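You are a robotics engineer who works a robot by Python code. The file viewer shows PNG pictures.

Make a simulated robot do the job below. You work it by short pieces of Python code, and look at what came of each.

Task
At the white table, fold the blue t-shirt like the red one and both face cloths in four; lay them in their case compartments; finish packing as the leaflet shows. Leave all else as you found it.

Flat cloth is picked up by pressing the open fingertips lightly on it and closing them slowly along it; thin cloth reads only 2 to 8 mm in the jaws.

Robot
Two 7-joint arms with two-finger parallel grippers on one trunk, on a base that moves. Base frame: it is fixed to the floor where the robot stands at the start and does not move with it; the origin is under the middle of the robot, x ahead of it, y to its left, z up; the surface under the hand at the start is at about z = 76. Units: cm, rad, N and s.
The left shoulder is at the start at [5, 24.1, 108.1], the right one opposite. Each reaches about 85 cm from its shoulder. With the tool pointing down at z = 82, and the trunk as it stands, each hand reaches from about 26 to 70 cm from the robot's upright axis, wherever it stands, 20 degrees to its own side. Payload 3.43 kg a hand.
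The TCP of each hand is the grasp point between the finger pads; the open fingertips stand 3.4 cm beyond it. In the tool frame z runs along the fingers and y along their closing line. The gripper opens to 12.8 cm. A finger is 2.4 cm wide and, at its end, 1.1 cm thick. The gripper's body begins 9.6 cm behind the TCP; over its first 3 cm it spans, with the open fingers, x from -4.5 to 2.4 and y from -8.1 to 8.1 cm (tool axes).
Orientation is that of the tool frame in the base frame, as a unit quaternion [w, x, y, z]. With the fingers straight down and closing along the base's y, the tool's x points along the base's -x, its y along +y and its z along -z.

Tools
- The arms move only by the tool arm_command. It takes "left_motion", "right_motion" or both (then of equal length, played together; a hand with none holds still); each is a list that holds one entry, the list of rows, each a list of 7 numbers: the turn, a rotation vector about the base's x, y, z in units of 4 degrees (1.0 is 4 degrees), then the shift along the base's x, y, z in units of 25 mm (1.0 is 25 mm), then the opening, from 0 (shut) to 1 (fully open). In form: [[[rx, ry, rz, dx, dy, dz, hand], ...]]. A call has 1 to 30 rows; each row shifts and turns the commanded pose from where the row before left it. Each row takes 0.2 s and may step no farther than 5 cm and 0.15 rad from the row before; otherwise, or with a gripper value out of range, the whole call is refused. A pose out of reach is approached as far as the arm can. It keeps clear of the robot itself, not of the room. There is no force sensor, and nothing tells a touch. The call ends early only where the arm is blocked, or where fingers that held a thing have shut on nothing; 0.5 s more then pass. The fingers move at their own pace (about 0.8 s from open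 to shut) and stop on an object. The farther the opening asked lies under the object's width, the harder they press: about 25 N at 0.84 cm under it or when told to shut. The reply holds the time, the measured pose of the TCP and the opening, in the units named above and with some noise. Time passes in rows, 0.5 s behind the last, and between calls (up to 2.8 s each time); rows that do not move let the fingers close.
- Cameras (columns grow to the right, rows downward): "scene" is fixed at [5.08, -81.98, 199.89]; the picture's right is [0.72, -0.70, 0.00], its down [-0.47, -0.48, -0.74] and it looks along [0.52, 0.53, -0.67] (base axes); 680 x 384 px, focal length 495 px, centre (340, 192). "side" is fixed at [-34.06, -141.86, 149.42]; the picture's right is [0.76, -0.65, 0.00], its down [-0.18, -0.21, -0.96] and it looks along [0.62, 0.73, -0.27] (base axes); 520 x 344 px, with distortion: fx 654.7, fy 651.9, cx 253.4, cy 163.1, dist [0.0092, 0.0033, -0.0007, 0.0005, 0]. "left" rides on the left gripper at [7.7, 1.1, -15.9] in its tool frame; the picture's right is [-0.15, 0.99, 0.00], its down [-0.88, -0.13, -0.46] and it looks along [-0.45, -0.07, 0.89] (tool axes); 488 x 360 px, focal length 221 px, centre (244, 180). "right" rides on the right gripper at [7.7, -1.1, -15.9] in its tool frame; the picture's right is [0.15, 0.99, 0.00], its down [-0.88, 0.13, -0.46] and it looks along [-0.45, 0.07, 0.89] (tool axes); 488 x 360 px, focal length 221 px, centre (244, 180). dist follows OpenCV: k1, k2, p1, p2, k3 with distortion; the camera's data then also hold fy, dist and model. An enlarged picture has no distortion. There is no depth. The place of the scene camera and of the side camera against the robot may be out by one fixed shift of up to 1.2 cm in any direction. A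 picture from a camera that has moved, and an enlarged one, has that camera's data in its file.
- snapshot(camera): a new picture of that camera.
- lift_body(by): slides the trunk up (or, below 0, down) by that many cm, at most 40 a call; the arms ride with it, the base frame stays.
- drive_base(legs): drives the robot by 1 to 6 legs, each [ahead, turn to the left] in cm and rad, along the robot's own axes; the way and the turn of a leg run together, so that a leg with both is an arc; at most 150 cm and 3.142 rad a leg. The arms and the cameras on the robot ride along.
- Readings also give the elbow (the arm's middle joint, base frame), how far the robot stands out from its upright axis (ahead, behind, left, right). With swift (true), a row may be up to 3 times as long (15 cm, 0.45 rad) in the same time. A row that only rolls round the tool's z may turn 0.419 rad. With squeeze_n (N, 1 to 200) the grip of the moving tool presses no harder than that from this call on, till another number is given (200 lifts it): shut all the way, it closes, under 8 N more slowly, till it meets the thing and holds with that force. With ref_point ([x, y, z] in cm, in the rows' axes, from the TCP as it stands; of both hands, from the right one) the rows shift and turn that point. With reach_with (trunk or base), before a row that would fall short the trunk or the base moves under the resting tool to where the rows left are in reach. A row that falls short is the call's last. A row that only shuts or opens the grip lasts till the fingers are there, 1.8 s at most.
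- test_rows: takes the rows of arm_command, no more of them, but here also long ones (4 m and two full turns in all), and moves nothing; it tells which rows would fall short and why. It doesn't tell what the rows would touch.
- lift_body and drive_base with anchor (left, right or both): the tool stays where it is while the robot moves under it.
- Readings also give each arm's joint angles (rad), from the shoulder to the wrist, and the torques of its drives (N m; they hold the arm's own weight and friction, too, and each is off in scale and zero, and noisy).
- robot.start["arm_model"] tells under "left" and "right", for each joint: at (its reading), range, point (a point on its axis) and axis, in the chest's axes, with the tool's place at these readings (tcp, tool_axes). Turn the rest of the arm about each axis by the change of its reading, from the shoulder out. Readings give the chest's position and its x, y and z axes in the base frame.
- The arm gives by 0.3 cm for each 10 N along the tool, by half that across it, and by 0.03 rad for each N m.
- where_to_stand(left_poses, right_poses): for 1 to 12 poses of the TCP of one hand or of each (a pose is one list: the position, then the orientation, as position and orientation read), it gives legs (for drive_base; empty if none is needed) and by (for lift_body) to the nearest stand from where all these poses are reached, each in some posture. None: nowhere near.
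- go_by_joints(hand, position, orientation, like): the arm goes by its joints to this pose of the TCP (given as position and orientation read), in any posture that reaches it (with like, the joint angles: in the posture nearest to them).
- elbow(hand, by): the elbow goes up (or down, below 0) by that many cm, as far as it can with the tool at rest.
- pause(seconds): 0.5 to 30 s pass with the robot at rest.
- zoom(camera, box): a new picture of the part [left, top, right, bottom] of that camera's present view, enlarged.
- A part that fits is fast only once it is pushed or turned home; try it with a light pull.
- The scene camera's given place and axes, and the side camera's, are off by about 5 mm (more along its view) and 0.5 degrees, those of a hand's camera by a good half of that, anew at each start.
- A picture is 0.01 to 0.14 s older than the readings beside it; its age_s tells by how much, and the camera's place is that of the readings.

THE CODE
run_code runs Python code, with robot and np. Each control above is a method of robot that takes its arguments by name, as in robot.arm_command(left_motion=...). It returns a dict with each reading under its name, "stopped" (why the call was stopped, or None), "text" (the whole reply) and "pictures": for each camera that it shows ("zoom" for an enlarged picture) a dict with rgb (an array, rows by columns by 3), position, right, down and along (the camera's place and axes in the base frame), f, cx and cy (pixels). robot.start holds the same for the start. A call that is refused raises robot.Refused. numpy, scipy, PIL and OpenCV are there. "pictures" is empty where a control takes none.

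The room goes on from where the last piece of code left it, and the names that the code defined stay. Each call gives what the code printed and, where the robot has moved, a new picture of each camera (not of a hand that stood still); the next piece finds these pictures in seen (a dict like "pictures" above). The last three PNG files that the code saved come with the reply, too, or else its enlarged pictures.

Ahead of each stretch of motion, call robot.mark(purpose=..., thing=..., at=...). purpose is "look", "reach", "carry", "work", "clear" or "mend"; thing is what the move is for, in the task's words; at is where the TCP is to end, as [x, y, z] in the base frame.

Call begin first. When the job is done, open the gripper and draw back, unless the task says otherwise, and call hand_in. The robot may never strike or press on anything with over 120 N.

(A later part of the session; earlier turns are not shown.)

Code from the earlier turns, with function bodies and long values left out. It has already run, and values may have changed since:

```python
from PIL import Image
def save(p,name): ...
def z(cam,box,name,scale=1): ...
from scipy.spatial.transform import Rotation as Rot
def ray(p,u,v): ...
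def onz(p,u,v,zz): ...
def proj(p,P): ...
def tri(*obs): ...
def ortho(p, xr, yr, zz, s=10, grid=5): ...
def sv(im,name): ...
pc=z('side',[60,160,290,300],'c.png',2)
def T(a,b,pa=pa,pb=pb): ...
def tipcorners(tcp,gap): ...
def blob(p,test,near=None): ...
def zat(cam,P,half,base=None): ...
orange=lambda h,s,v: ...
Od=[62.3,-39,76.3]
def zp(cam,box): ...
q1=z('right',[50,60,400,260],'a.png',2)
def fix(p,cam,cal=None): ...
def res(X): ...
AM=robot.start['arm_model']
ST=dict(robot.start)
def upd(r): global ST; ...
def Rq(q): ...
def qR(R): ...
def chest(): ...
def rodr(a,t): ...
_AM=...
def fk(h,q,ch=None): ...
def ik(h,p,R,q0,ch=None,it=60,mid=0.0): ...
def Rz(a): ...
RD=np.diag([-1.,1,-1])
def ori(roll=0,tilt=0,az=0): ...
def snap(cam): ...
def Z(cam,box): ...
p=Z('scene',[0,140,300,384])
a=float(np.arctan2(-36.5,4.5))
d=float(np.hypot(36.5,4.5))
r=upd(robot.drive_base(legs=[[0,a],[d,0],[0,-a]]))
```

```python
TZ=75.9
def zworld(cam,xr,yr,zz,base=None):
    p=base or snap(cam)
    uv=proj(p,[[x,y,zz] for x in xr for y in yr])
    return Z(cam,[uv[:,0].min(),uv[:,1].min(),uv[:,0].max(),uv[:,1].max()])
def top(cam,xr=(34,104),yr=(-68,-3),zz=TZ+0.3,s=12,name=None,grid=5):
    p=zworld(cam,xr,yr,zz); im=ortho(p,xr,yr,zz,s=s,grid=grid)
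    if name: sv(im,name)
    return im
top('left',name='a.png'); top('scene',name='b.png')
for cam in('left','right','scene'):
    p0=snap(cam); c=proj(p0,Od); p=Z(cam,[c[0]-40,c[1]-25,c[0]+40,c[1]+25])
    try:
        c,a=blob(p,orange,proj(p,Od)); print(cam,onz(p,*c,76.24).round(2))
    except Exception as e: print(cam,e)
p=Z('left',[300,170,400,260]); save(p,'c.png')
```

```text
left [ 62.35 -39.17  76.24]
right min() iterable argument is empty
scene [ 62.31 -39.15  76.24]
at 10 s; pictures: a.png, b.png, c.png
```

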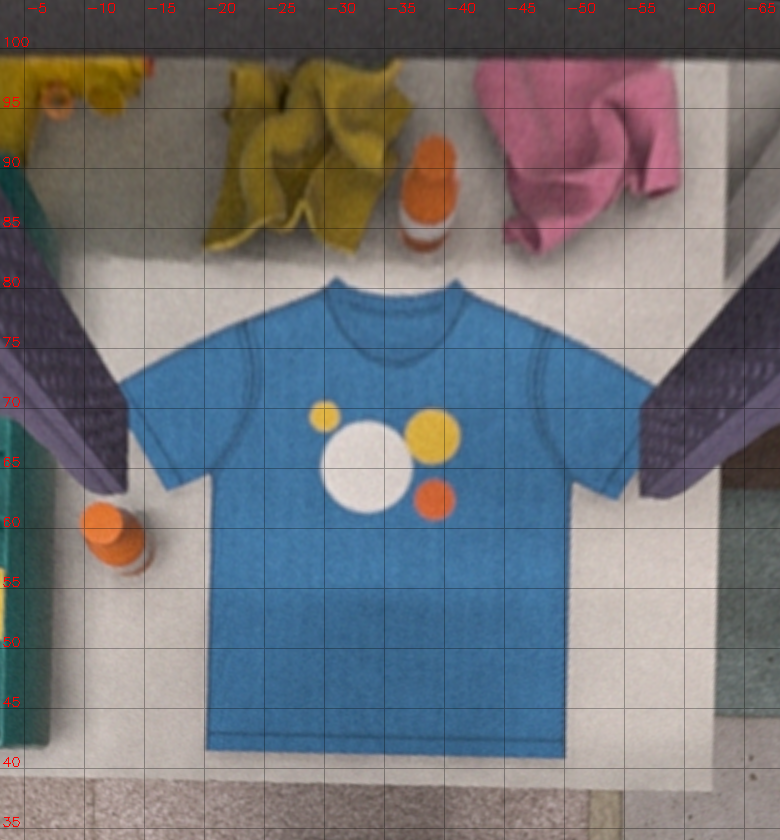

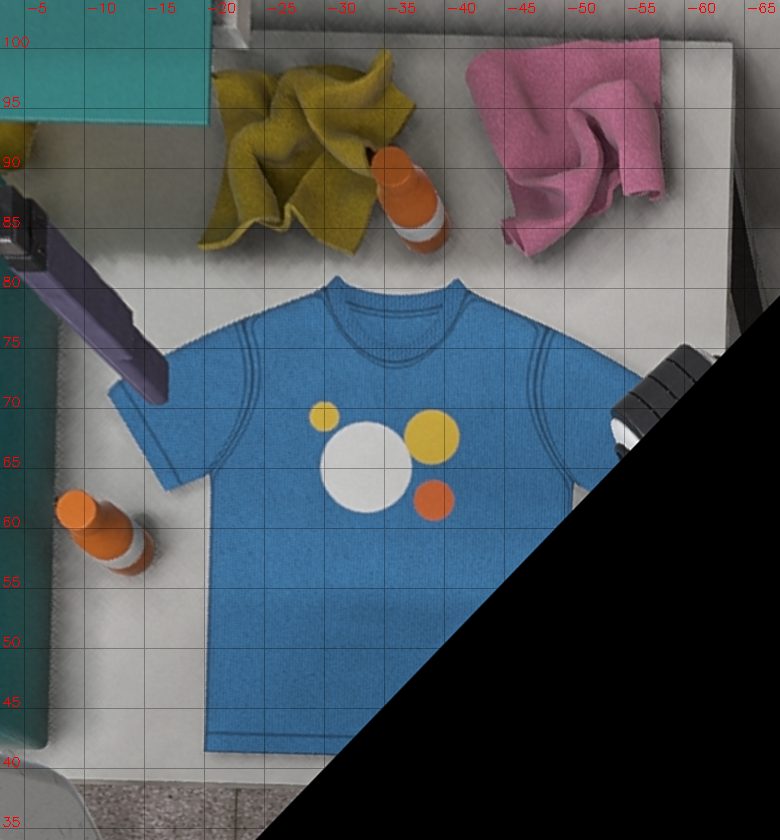

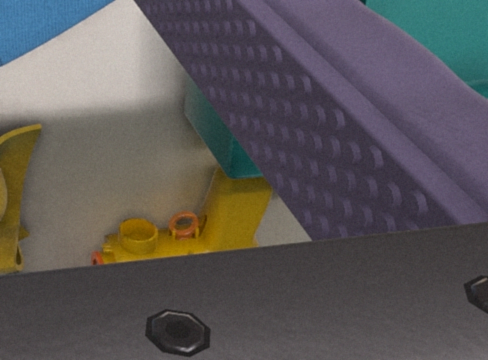

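```python
from scipy.interpolate import PchipInterpolator
from scipy.spatial.transform import Slerp
H2=('left','right')
CMD={}
def meas(h): return np.array(ST[h+'_position'],float),Rq(ST[h+'_orientation'])
def sync(hs=H2):
    for h in hs:
        p,R=meas(h); g=CMD[h][2] if h in CMD else ST[h+'_finger_gap']; CMD[h]=(p,R,g)
sync()
def plan(keys):
    """keys: list of (nrows,{hand:(p,R,gap_cm)}); None keeps the value"""
    hs=[h for h in H2 if any(h in k[1] for k in keys)]
    ts=np.r_[0,np.cumsum([k[0] for k in keys])]; out={}
    for h in hs:
        P=[CMD[h][0]];Rs=[CMD[h][1]];G=[CMD[h][2]]
        for n,d in keys:
            p,R,g=d.get(h,(None,None,None))
            P.append(P[-1] if p is None else np.array(p,float)); Rs.append(Rs[-1] if R is None else R); G.append(G[-1] if g is None else g)
        t=np.arange(1,ts[-1]+1)
        pp=PchipInterpolator(ts,np.array(P))(t); rr=Slerp(ts,Rot.from_matrix(np.array(Rs)))(t).as_matrix(); gg=np.interp(t,ts,G)
        out[h]=list(zip(pp,rr,gg))
    return out
def rows_of(h,seq,start=None):
    p0,R0,_=start or CMD[h]; rows=[]
    for p,R,g in seq:
        rv=Rot.from_matrix(R@R0.T).as_rotvec()
        rows.append([float(v) for v in np.r_[np.degrees(rv)/4,(p-p0)/2.5,np.clip(g/12.8,0,1)]]); p0,R0=p,R
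    return rows
def rotbox(c,half,ang): return (np.array(c,float),np.array(half,float),Rz(ang))
OB={'shelf':rotbox([89.5,15,110.05],[14,54.3,0.85],-1.3),'lid':rotbox([85.55,-17.15,111.4],[17,21.4,0.5],-1.35),
    'wall':rotbox([113,0,100],[10,150,100],-1.3),'table':rotbox([70.3,-17,73.9],[31.3,46,2],-1.2),
    'caseR':rotbox([63.05,-7.25,80.3],[21.2,0.2,4.45],-1.35),'caseL':rotbox([63.9,26.3,80.3],[21.2,0.2,4.45],-1.35),
    'caseN':rotbox([42.3,10,80.3],[0.2,16.8,4.45],-1.35),'caseF':rotbox([84.7,9.1,80.3],[0.2,16.8,4.45],-1.35),
    'b1':rotbox([58.3,-13.66,79.8],[2.1,2.1,3.9],0),'b2':rotbox([85.05,-38.4,79.8],[2.1,2.1,3.9],0)}
def dbox(P,b):
    q=np.abs((P-b[0])@b[2])-b[1]; return np.linalg.norm(np.maximum(q,0),axis=-1)+np.minimum(q.max(-1),0)
def body(h,q,g,ch=None):
    x,R,P,A=fk(h,q,ch); S=[]
    for t in np.linspace(0.3,1,6): S.append((*(P[1]+(P[3]-P[1])*t),5.5,0))
    S.append((*P[3],7.0,0))
    for t in np.linspace(0.15,1,9): S.append((*(P[3]+(P[5]-P[3])*t),6-1.3*min(1,t*2),1))
    def tp(v,r,k): S.append((*(x+R@np.array(v,float)),r,k))
    tp([0,0,-23.6],5.2,2); tp([0,0,-19],4.3,2)
    for yy in(-3.5,0,3.5):
        for zz in(-11.8,-14.5):
            for xx in(-2.2,0.2): tp([xx,yy,zz],2.4,3)
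    tp([7.7,1.1 if h=='left' else -1.1,-17],2.8,4); tp([4,0,-18],2.5,4)
    for s in(-1,1):
        tp([0,s*(g/2+0.6),-10.5],1.6,3)
        for zz in np.arange(-9,0.1,1.0):
            for xx in(-0.5,0.5): tp([xx,s*(g/2+0.8),zz],0.85,5)
        for zz in (1,2,2.85):
            for xx in(-0.65,0.65): tp([xx,s*(g/2+0.55),zz],0.55,5)
    return np.array(S)
PART=['upper','fore','wrist','body','cam','finger']
def check(pl,ch=None,q0=None,verbose=True,skip=()):
    q={h:np.array((q0 or {}).get(h,ST[h+'_joint angles'])) for h in H2}; n=len(next(iter(pl.values())))
    worst={}; err=0
    for i in range(n):
        B={}
        for h in H2:
            g=CMD[h][2]
            if h in pl:
                p,R,g=pl[h][i]; q[h],e=ik(h,p,R,q[h],ch)
                if e>0.3: worst.setdefault((h,'IK'),(round(e,1),i))
            B[h]=body(h,q[h],g,ch)
            if h not in pl: continue
            for nm,b in OB.items():
                if nm in skip: continue
                d=dbox(B[h][:,:3],b)-B[h][:,3]
                if nm=='table': d=np.where(B[h][:,4]==5,99,d)
                j=d.argmin()
                if d[j]<worst.get((h,nm),(4,))[0]: worst[(h,nm)]=(round(float(d[j]),1),i,PART[int(B[h][j,4])])
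        D=np.linalg.norm(B['left'][:,None,:3]-B['right'][None,:,:3],axis=-1)-B['left'][:,None,3]-B['right'][None,:,3]
        j=np.unravel_index(D.argmin(),D.shape)
        if D[j]<worst.get('arms',(6,))[0]: worst['arms']=(round(float(D[j]),1),i,PART[int(B['left'][j[0],4])],PART[int(B['right'][j[1],4])])
    if verbose:
        for h in pl:
            rw=np.array(rows_of(h,pl[h])); print(h,'max step %.1f cm %.3f rad'%(np.linalg.norm(rw[:,3:6],axis=1).max()*2.5,np.radians(np.linalg.norm(rw[:,:3],axis=1).max()*4)),'q',q[h].round(2),'elbow',fk(h,q[h],ch)[2][3].round(0))
        print('near:',worst)
    return q
def test(pl):
    kw={h+'_motion':[rows_of(h,s[:30])] for h,s in pl.items()}
    print(robot.test_rows(**kw)['text'])
def show():
    for h in H2:
        p,R=meas(h); print(h,p,'dev',(p-CMD[h][0]).round(2),'rot dev %.3f'%np.linalg.norm(Rot.from_matrix(R@CMD[h][1].T).as_rotvec()),'gap',ST[h+'_finger_gap'],'elb',ST[h+'_elbow'],'\n   q',ST[h+'_joint angles'],'tq',ST[h+'_joint torques'])
    print('t',ST['time_s'],'chest',ST['chest position'])
def run(pl,quiet=False,**kw):
    n=len(next(iter(pl.values()))); i=0
    while i<n:
        m=min(30,n-i)
        args={h+'_motion':[rows_of(h,s[i:i+m])] for h,s in pl.items()}
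        r=upd(robot.arm_command(**args,**kw))
        for h,s in pl.items(): CMD[h]=s[i+m-1]
        if r['stopped']:
            print('STOPPED',r['stopped']); show(); sync(list(pl)); return False
        i+=m
    if not quiet: show()
    return True
HL=np.array([43.5,-22.2,0]); HR=np.array([43.0,-48.0,0])
RL=ori(90-1.2); RR=ori(-90-1.2)
up=lambda p,zz: np.array([p[0],p[1],zz],float)
pl=plan([(15,{'left':(up(HL,83),RL,4.2),'right':(up(HR,83),RR,4.2)})])
check(pl); test(pl)
```

```text
left max step 2.8 cm 0.105 rad q [ 1.51  0.62 -1.57  2.23 -1.73  1.64 -2.98] elbow [ 36.   4. 106.]
right max step 1.8 cm 0.104 rad q [ 1.48  0.55 -1.49  2.17 -1.69  1.69 -2.97] elbow [ 37. -75. 106.]
near: {('right', 'IK'): (np.float64(0.9), 10), ('left', 'IK'): (np.float64(1.8), 11)}
left hand would fall short: row 12, 13, 14, 15 (row 12: joint 7 at its end (1 is at the shoulder); short by 0.9 cm and 0.035 rad; another posture of the arm reaches the last pose; with reach_with the robot looks for a place from which the rows are in reach)
right hand would fall short: row 12, 13, 14, 15 (row 12: joint 7 at its end (1 is at the shoulder); short by 1.5 cm and 0.087 rad; another posture of the arm reaches the last pose; with reach_with the robot looks for a place from which the rows are in reach)
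at 10 s; pictures: scene, side
```

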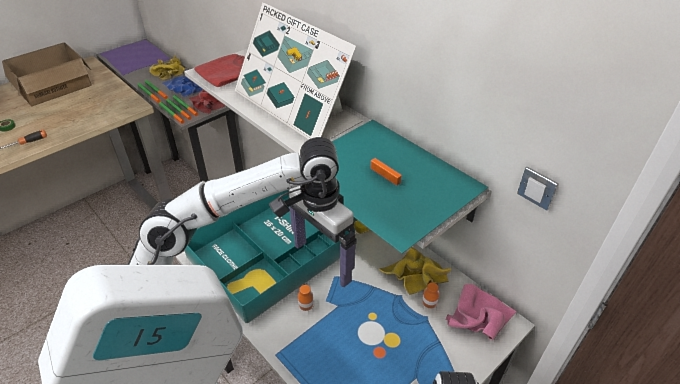

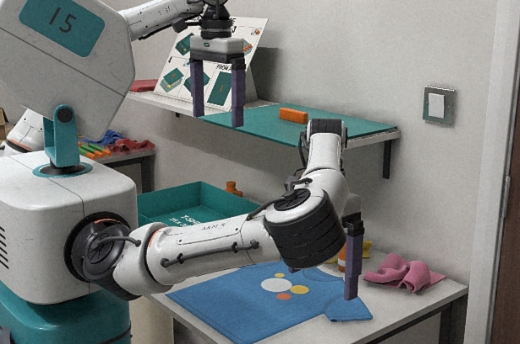

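```python
RL=ori(-90-1.2); RR=ori(90-1.2)
pl=plan([(15,{'left':(up(HL,83),RL,4.2),'right':(up(HR,83),RR,4.2)})])
q=check(pl); test(pl)
def both(x,yc,zz,w,tilt,g=None):
    return {'left':(np.array([x+0.27,yc+w/2,zz]),ori(-91.2,tilt,-1.2),g),'right':(np.array([x-0.27,yc-w/2,zz]),ori(88.8,tilt,-1.2),g)}
pl2=plan([(15,{'left':(up(HL,83),RL,4.2),'right':(up(HR,83),RR,4.2)}),(2,both(43.2,-35.1,79.4,25.8,0,0)),
 (6,both(48,-36.5,92,25.8,5)),(6,both(56,-38.5,106,25.8,20)),(6,both(58,-39,118,25.8,35)),(8,both(40,-39,118,25.8,15)),
 (8,both(52,-39,100,25.8,25)),(10,both(76,-39,80,25.8,35))])
q=check(pl2)
```

```text
left max step 2.8 cm 0.104 rad q [ 2.34  0.33 -2.55  2.05 -1.02  0.76 -0.47] elbow [ 33.  -4. 128.]
right max step 1.8 cm 0.105 rad q [ 2.09  0.46 -2.21  2.02 -1.28  1.05 -0.23] elbow [ 35. -73. 121.]
near: {'arms': (4.8, 14, 'cam', 'cam')}
every row is in reach
left max step 3.6 cm 0.104 rad q [ 1.81  0.06 -2.49  1.02 -1.41  0.58 -0.52] elbow [ 41. -12. 114.]
right max step 3.6 cm 0.105 rad q [ 1.77  0.22 -2.32  1.09 -1.63  0.66 -0.5 ] elbow [ 40. -66. 113.]
near: {'arms': (4.8, 14, 'cam', 'cam')}
at 10 s; pictures: scene, side
```

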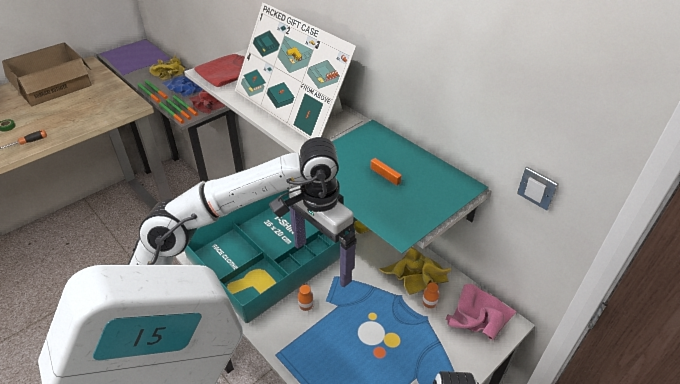

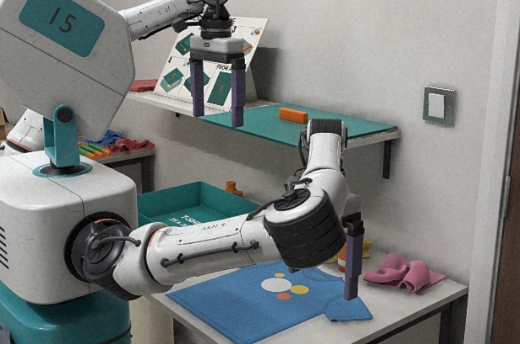

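```python
robot.mark(purpose='reach',thing='blue t-shirt hem corners',at=[43.5,-22.2,81.0])
pl=plan([(16,{'left':(up(HL,81),RL,4.2),'right':(up(HR,81),RR,4.2)})])
run(pl)
pl_=Z('left',[140,60,340,210]); pr_=Z('right',[140,60,340,210])
for p,n in((pl_,'a.png'),(pr_,'b.png')): Image.fromarray(p['rgb']).resize((976,720),Image.LANCZOS).save(n)
```

```text
left [ 43.52 -22.19  81.03] dev [0.02 0.01 0.03] rot dev 0.003 gap 4.19 elb [35.0, 2.8, 119.0] 
   q [2.032, 0.564, -2.227, 2.046, -1.372, 1.059, -0.279] tq [11.74, -1.58, 4.92, -0.94, 0.0, -0.13, -0.16]
right [ 42.97 -48.03  80.91] dev [-0.03 -0.03 -0.09] rot dev 0.003 gap 4.19 elb [35.4, -72.9, 119.6] 
   q [2.026, 0.457, -2.211, 2.019, -1.349, 1.03, -0.194] tq [12.52, 0.54, 3.87, -0.93, -0.03, -0.01, -0.13]
t 13.4 chest [4.72, -36.24, 108.08]
at 13 s; pictures: scene, right, left, side, a.png, b.png
```

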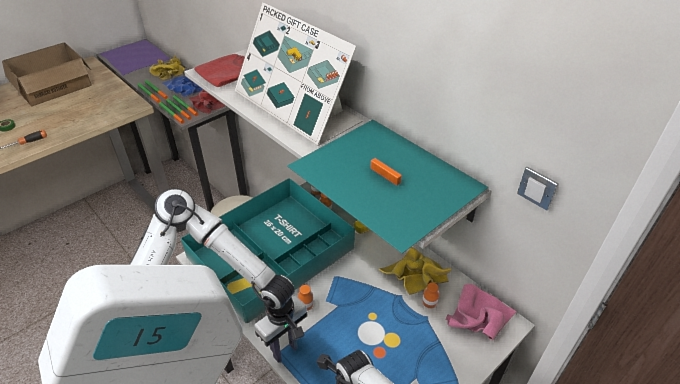

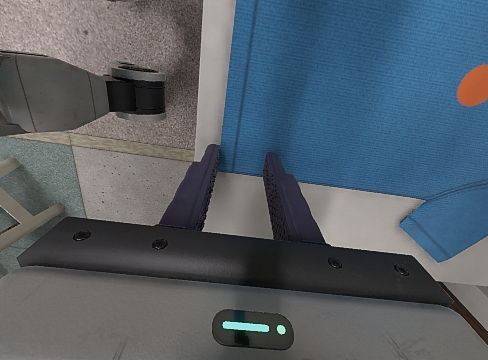

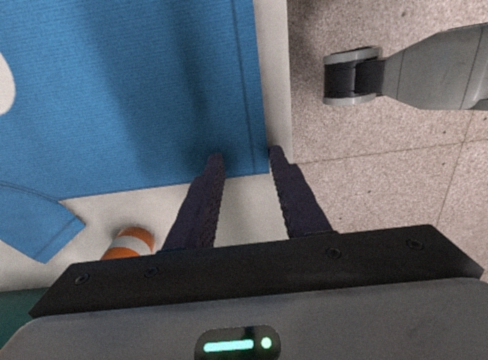

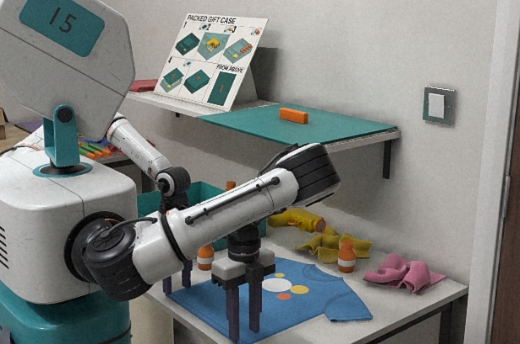

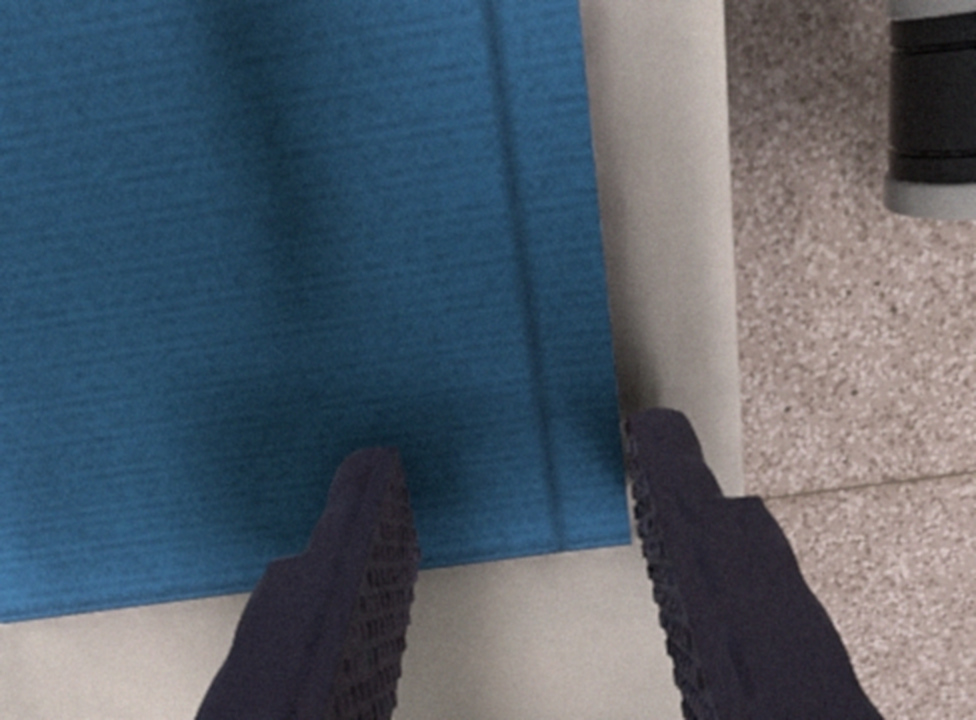

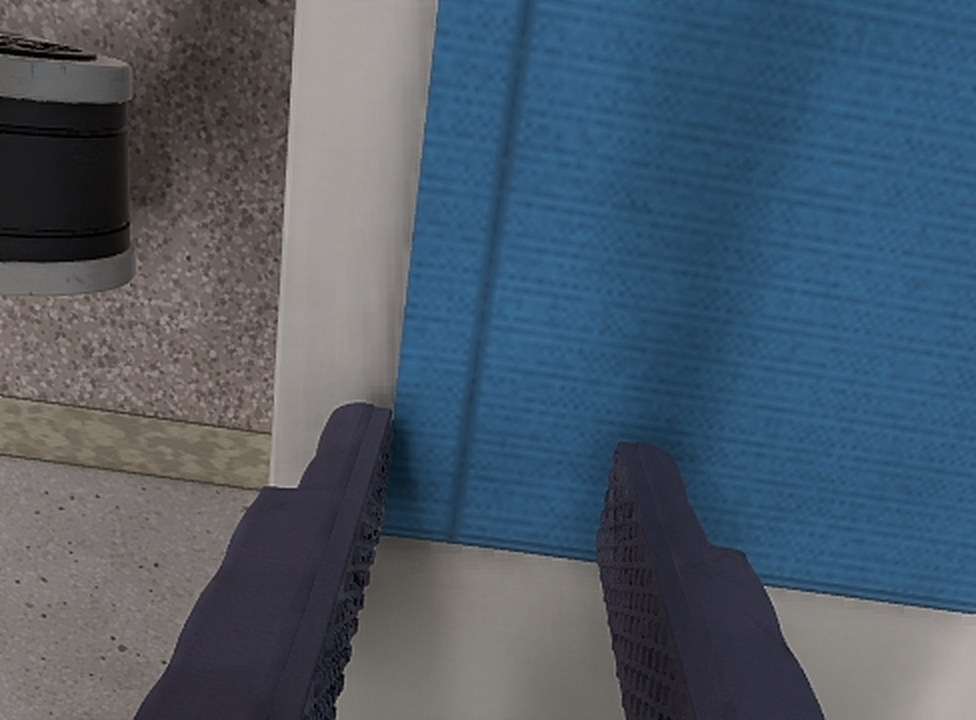

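```python
print(tri((pl_,316,272.5),(fix(q1,'right'),356,147),(fix(pc,'side'),237,320)),onz(pl_,316,272.5,76.2),onz(pr_,192,268,76.2))
def fz(h,t1,t0):
    x,R,P,A=fk(h,ST[h+'_joint angles']); J=np.cross(A,x-P)/100
    return np.linalg.lstsq(J[:4],-(np.array(t1)-np.array(t0))[:4],rcond=None)[0].round(1)
t0={h:ST[h+'_joint torques'] for h in H2}
robot.mark(purpose='reach',thing='blue t-shirt hem corners',at=[43.5,-22.2,79.3])
run(plan([(3,{'left':(up(HL,79.3),None,None),'right':(up(HR,79.3),None,None)})]))
for h in H2: print(h,fz(h,ST[h+'_joint torques'],t0[h]))
p=Z('side',[160,270,290,344]); Image.fromarray(p['rgb']).resize((1040,694),Image.LANCZOS).save('a.png')
```

```text
(array([ 41.54, -19.9 ,  76.12]), [0.1, 0.07, 0.05]) [ 41.47764848 -19.85173381  76.2       ] [ 40.82004746 -50.16242305  76.2       ]
left [ 43.49 -22.2   79.63] dev [-0.01  0.    0.33] rot dev 0.003 gap 4.19 elb [35.5, 3.2, 117.0] 
   q [1.958, 0.581, -2.187, 2.039, -1.438, 1.084, -0.258] tq [9.88, -0.97, 3.99, -0.52, -0.08, -0.24, -0.16]
right [ 42.96 -48.    79.62] dev [-0.04  0.    0.32] rot dev 0.005 gap 4.19 elb [35.8, -72.7, 118.8] 
   q [2.0, 0.449, -2.225, 2.011, -1.379, 1.009, -0.185] tq [9.83, 0.13, 2.0, -0.77, -0.06, -0.13, -0.18]
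t 14.4 chest [4.65, -36.22, 108.01]
left [ 0.8 -0.8  3.7]
right [-0.9 -0.6  8.7]
at 14 s; pictures: scene, right, left, side, a.png
```

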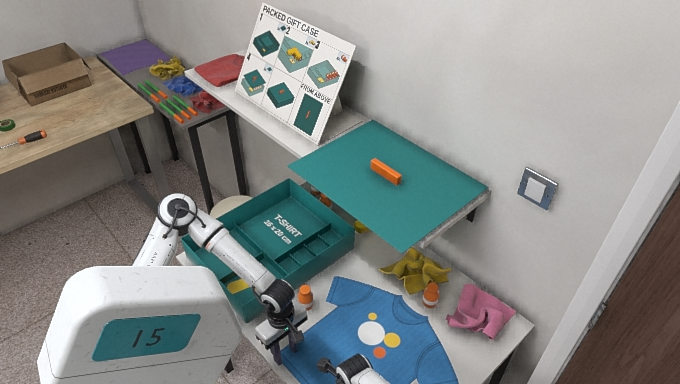

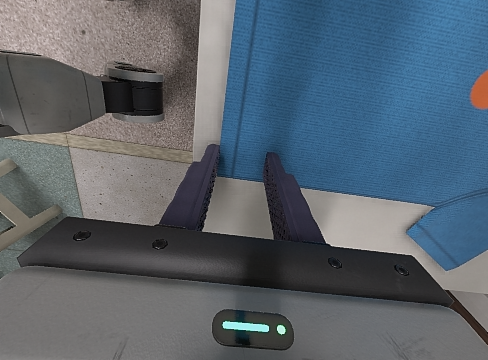

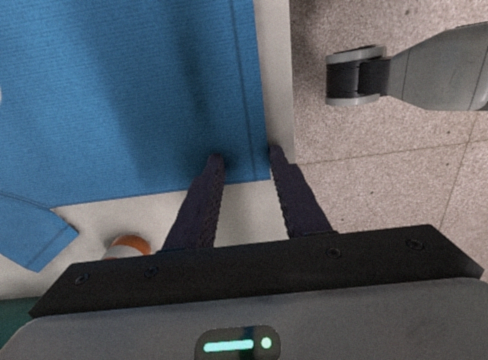

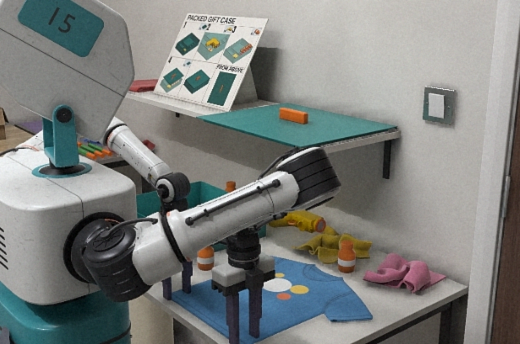

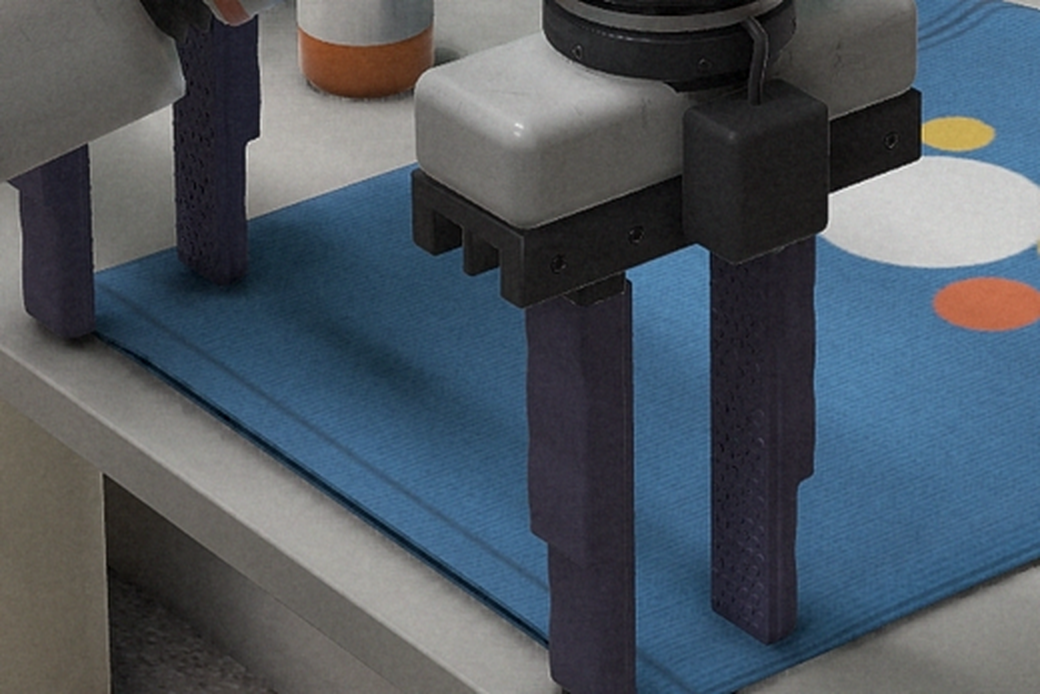

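```python
def tip(p,R,g=None): return (np.array(p,float)-3.4*R[:,2],R,g)
def tipof(h): 
    p,R=meas(h); return p+3.4*R[:,2]
RL=ori(-91.2,3.5,-1.2); RR=ori(88.8,3.5,-1.2)
robot.mark(purpose='work',thing='pinch the blue t-shirt hem',at=[43.3,-22.2,79.3])
run(plan([(2,{'left':tip(up(HL,75.85),RL),'right':tip(up(HR,75.85),RR)}),(8,{'left':(None,None,0),'right':(None,None,0)}),(2,{'left':(None,None,0),'right':(None,None,0)})]))
def big(p,name,k=2): Image.fromarray(p['rgb']).resize((p['rgb'].shape[1]*k,p['rgb'].shape[0]*k),Image.LANCZOS).save(name); return p
big(Z('left',[140,60,340,210]),'a.png');big(Z('right',[140,60,340,210]),'b.png');big(Z('side',[160,270,290,344]),'c.png')
```

```text
left [ 43.33 -22.26  79.67] dev [ 0.04 -0.06  0.43] rot dev 0.004 gap 0.66 elb [35.2, 3.3, 117.5] 
   q [1.976, 0.586, -2.203, 2.101, -1.531, 1.056, -0.169] tq [9.03, -1.45, 3.35, -0.2, 0.03, -0.12, -0.11]
right [ 42.73 -47.9   79.64] dev [-0.06  0.1   0.4 ] rot dev 0.005 gap 0.82 elb [35.7, -73.2, 118.5] 
   q [1.99, 0.466, -2.206, 2.068, -1.487, 1.012, -0.089] tq [9.05, 0.0, 1.13, -1.09, -0.47, -0.08, -0.07]
t 22.6 chest [4.62, -36.22, 108.01]
at 23 s; pictures: scene, right, left, side, a.png, b.png, c.png
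```

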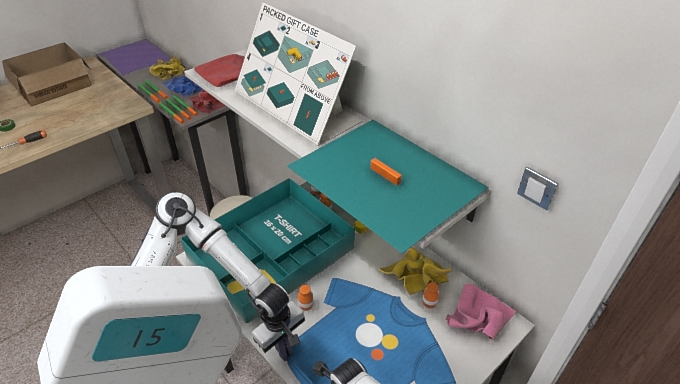

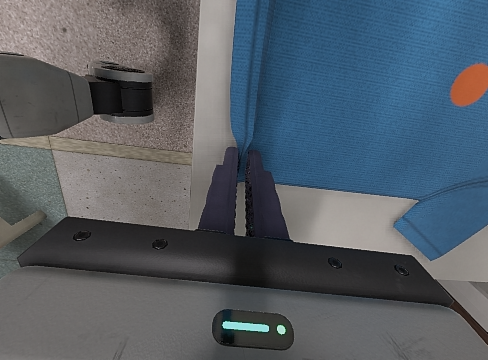

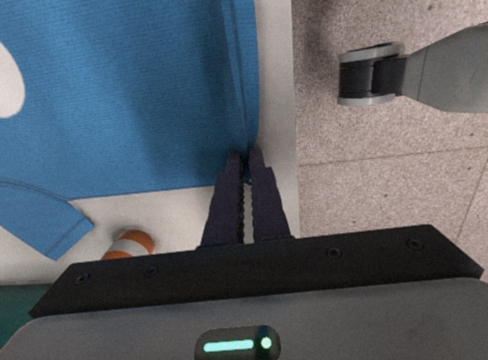

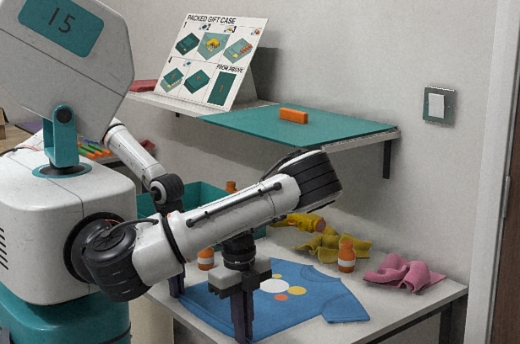

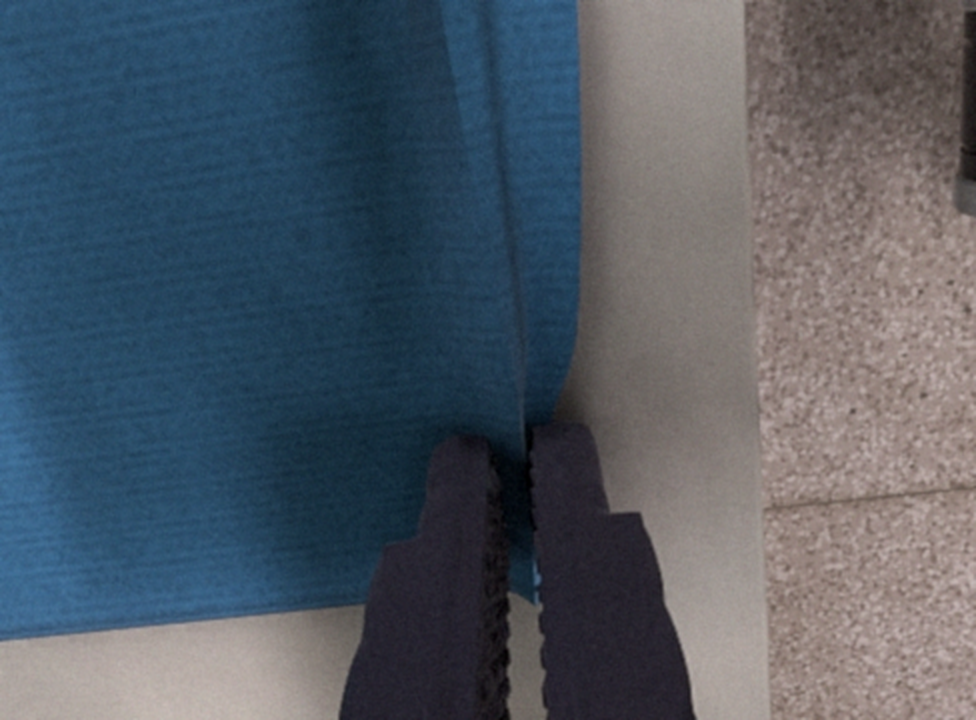

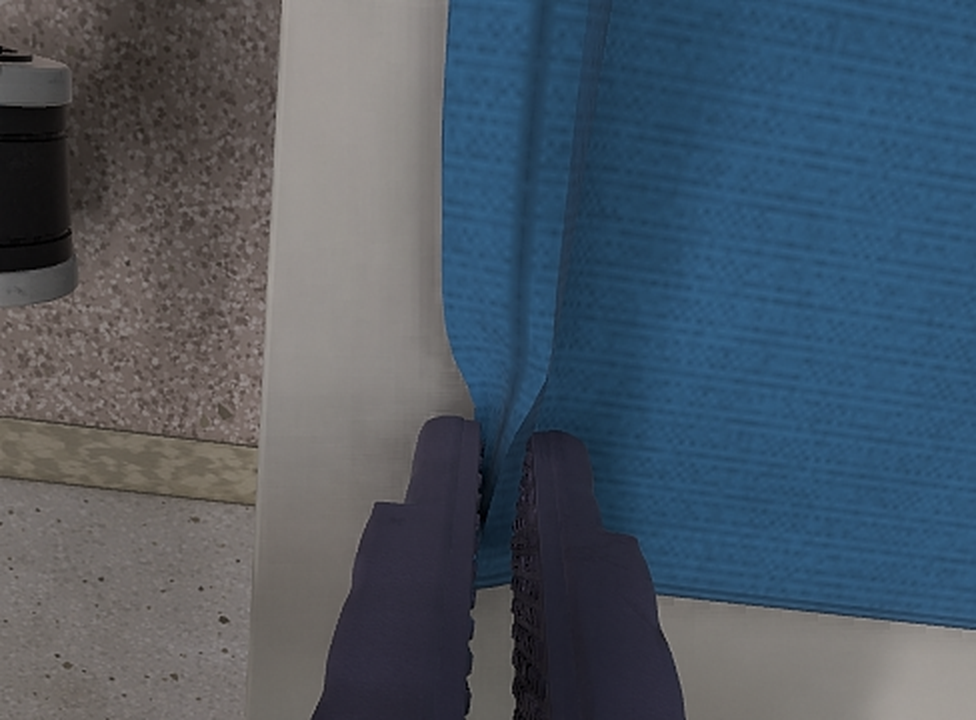

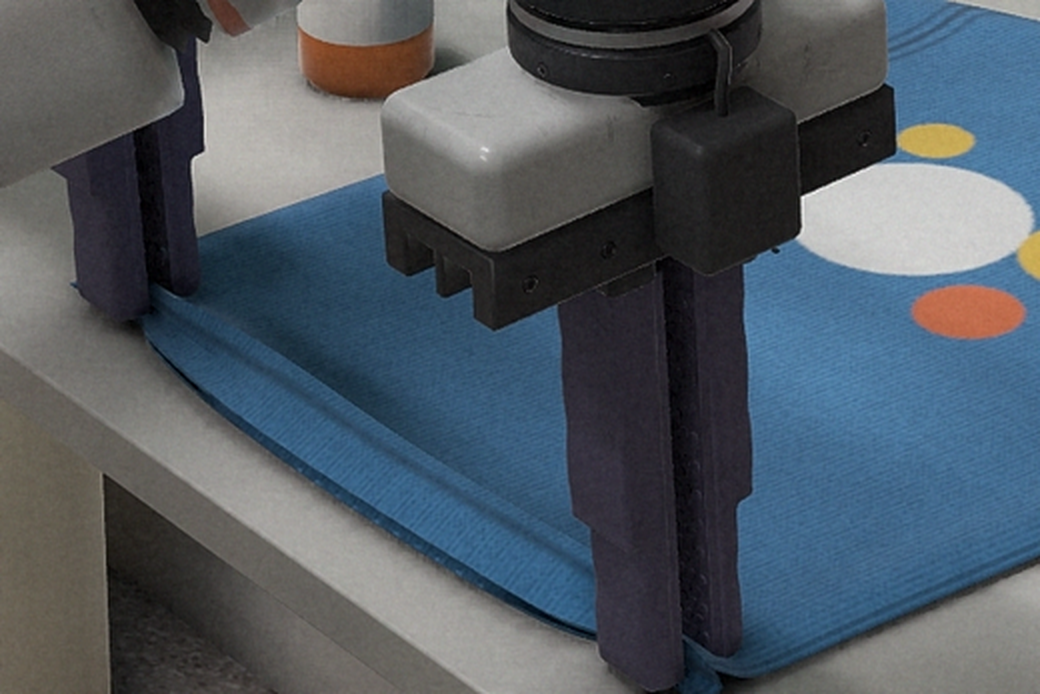

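```python
def both(x,yc,zz,w,tilt,g=None):
    return {'left':tip([x+0.27,yc+w/2,zz],ori(-91.2,tilt,-1.2),g),'right':tip([x-0.27,yc-w/2,zz],ori(88.8,tilt,-1.2),g)}
pl=plan([(2,both(44.3,-35.3,78,25.8,5)),(5,both(53,-37.3,86.5,25.8,15)),(5,both(62,-39.5,97,25.8,28)),(5,both(63,-39.8,108,25.8,33)),(5,both(61,-39.8,116,25.8,33))])
check(pl); test(pl)
```

```text
left max step 3.0 cm 0.045 rad q [ 2.44  0.36 -1.84  1.36 -1.26  1.47 -0.63] elbow [ 30.  -3. 130.]
right max step 3.0 cm 0.045 rad q [ 2.5   0.5  -1.93  1.44 -1.24  1.44 -0.69] elbow [ 27. -74. 130.]
near: {'arms': (4.8, 0, 'cam', 'cam')}
every row is in reach
at 23 s; pictures: scene, side
```

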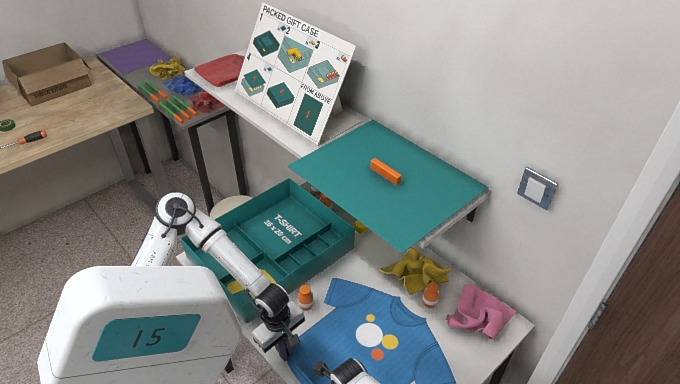

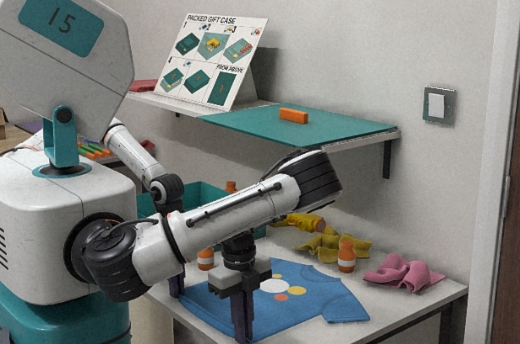

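```python
robot.mark(purpose='work',thing='turn the blue t-shirt face down',at=[59.4,-26.9,118.9])
run(pl)
big(Z('side',[150,60,480,344]),'a.png'); big(Z('scene',[260,160,540,384]),'b.png')
```

```text
left [ 59.36 -26.89 118.9 ] dev [-0.06 -0.03  0.05] rot dev 0.006 gap 0.4 elb [29.6, -3.2, 130.4] 
   q [2.442, 0.365, -1.841, 1.368, -1.265, 1.47, -0.63] tq [11.47, -0.29, 4.46, -4.04, -0.7, -0.49, -0.06]
right [ 58.87 -52.66 118.77] dev [-0.01  0.   -0.08] rot dev 0.003 gap 0.38 elb [26.8, -73.8, 130.0] 
   q [2.492, 0.499, -1.913, 1.45, -1.253, 1.45, -0.688] tq [11.43, -0.98, 3.31, -3.85, -0.6, -0.35, -0.09]
t 27.5 chest [4.74, -36.22, 108.05]
at 29 s; pictures: scene, right, left, side, a.png, b.png
```

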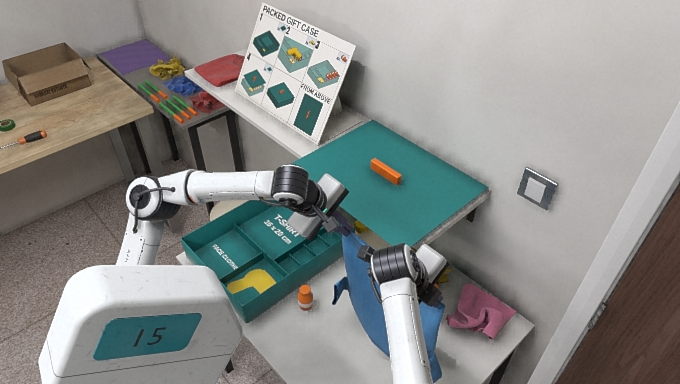

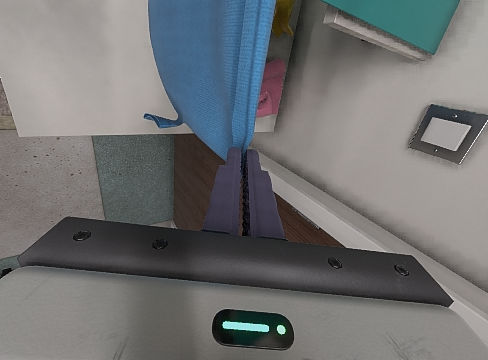

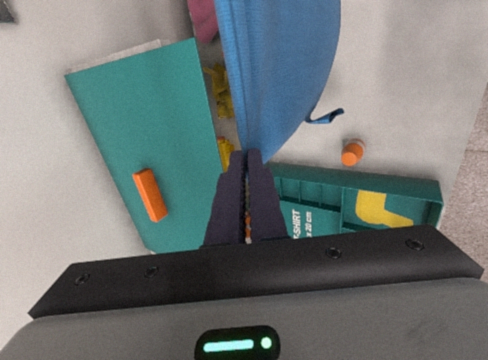

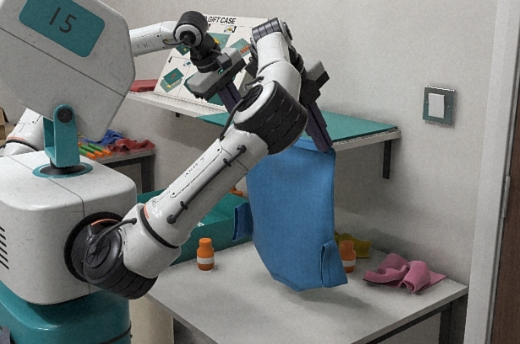

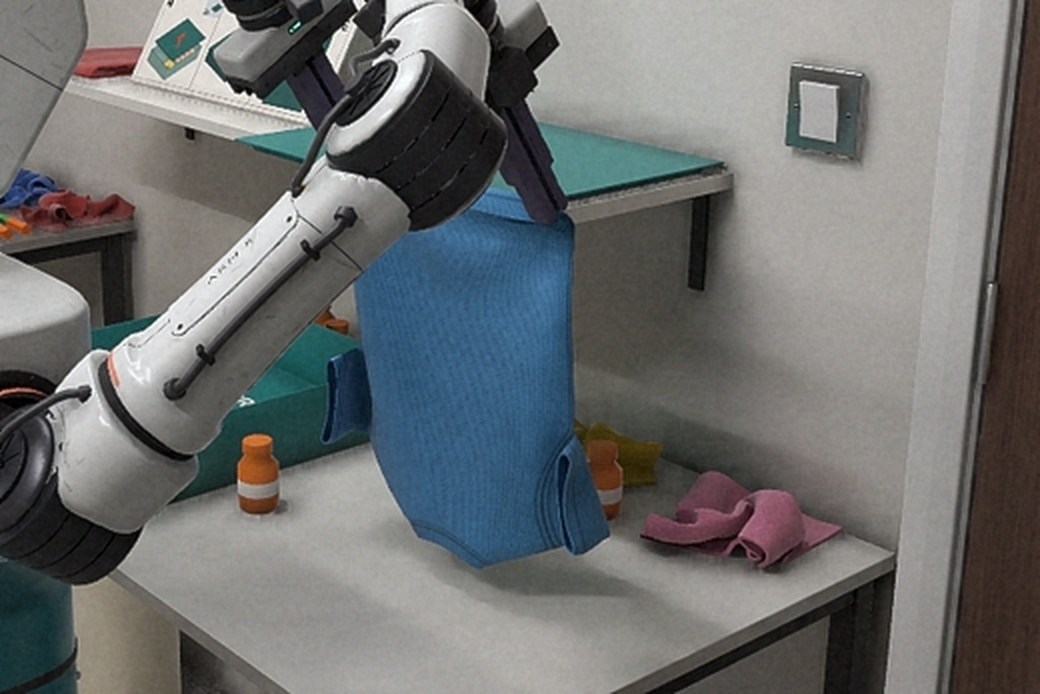

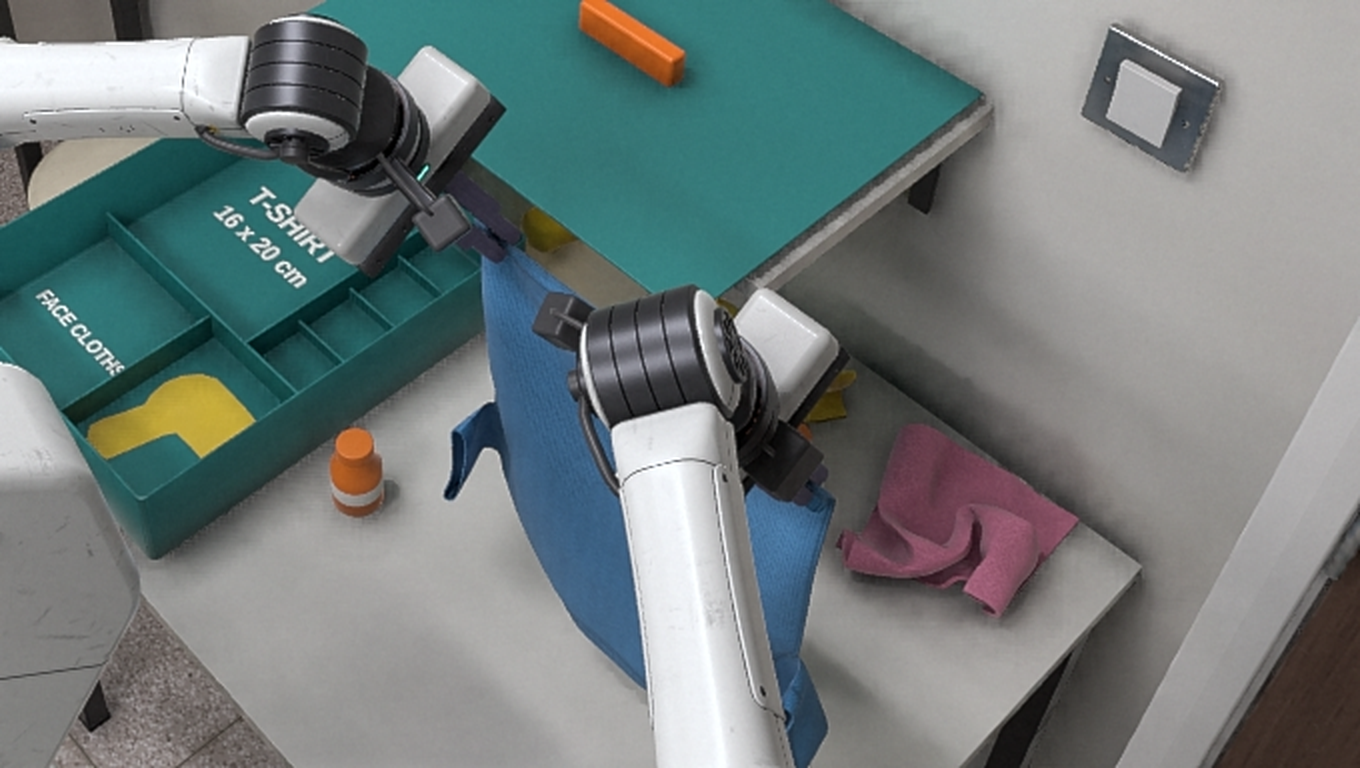

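```python
pl=plan([(9,both(41,-39.7,115,25.8,8)),(4,both(44,-39.6,108,25.8,10)),(6,both(57,-39.4,94,25.8,22)),(5,both(68.5,-39.2,83.5,25.8,30)),(5,both(76,-39.1,78,25.8,30))])
check(pl); print(robot.test_rows(**{h+'_motion':[rows_of(h,s)] for h,s in pl.items()})['text'])
robot.mark(purpose='work',thing='lay the blue t-shirt face down',at=[74.6,-26.2,80.9])
run(pl)
big(Z('side',[150,160,480,344]),'a.png'); big(Z('scene',[260,230,540,384]),'b.png')
```

```text
left max step 3.8 cm 0.048 rad q [ 1.71  0.19 -2.13  1.04 -1.61  0.85 -0.61] elbow [ 41.  -8. 111.]
right max step 3.8 cm 0.048 rad q [ 1.75  0.28 -2.17  1.11 -1.61  0.81 -0.61] elbow [ 39. -68. 112.]
near: {'arms': (4.8, 0, 'cam', 'cam')}
every row is in reach
left [ 74.62 -26.09  80.95] dev [0.05 0.07 0.01] rot dev 0.003 gap 0.38 elb [40.6, -8.1, 111.3] 
   q [1.709, 0.197, -2.115, 1.038, -1.625, 0.855, -0.611] tq [16.7, -0.47, 4.37, -2.97, -0.56, -0.47, -0.05]
right [ 74.06 -51.97  80.87] dev [ 0.03 -0.01 -0.07] rot dev 0.004 gap 0.38 elb [39.3, -67.8, 112.2] 
   q [1.745, 0.284, -2.169, 1.108, -1.599, 0.81, -0.62] tq [18.37, 0.43, 3.11, -2.26, -0.45, -0.17, -0.04]
t 36.6 chest [4.74, -36.22, 108.05]
at 37 s; pictures: scene, right, left, side, a.png, b.png
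```

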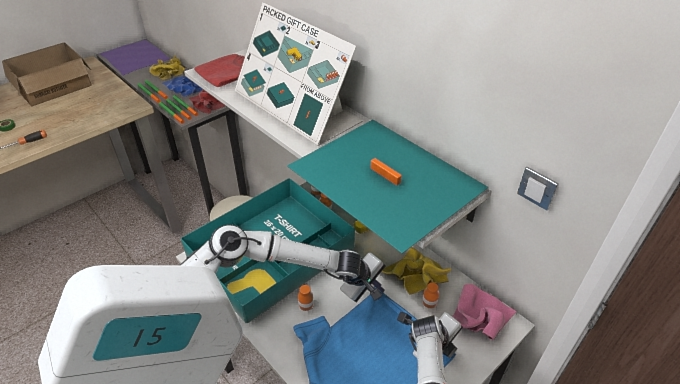

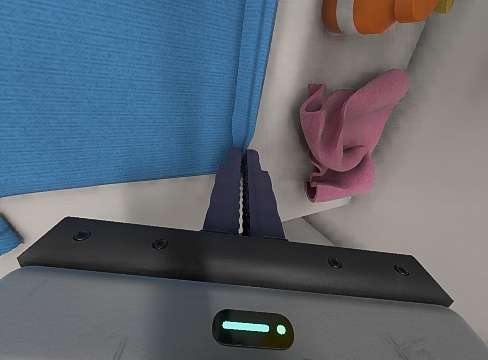

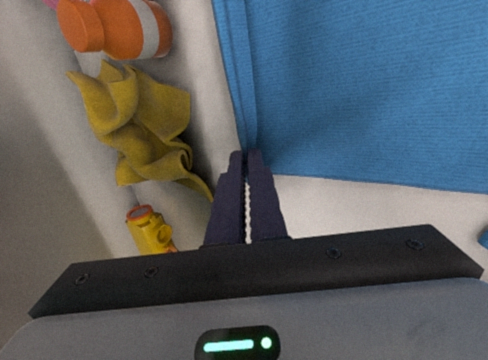

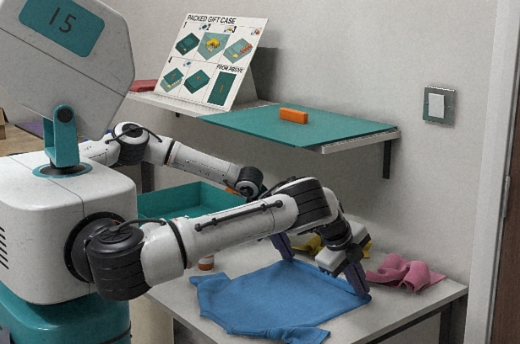

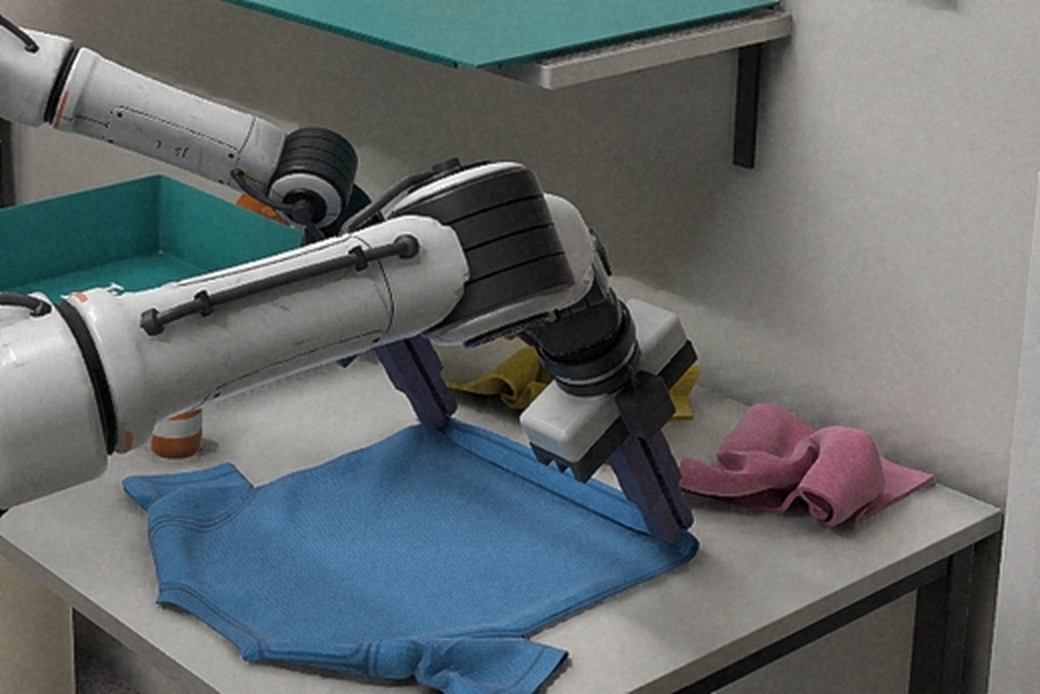

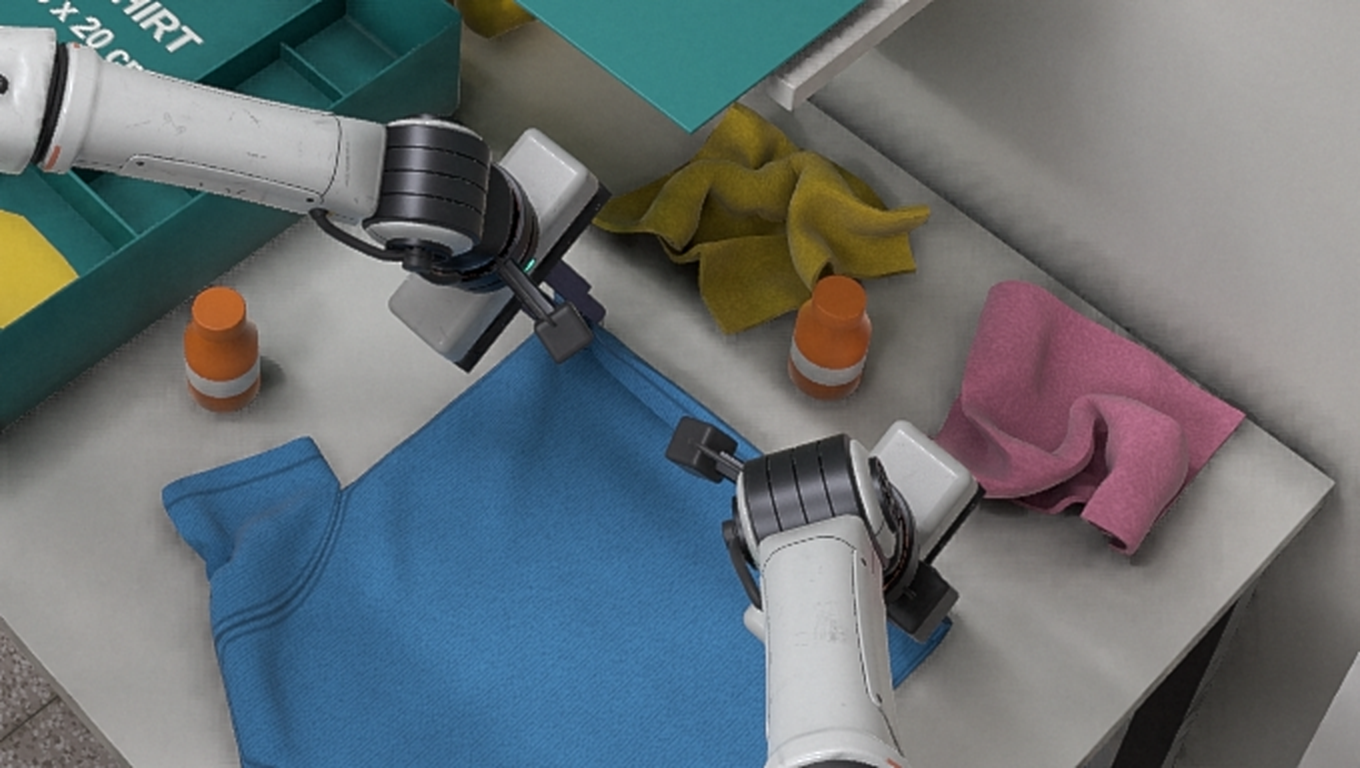

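```python
top('scene',xr=(32,90),name='a.png',s=14); top('side',xr=(32,90),name='b.png',s=14)
big(Z('right',[170,0,330,200]),'c.png')
```

```text
at 37 s; pictures: a.png, b.png, c.png
```

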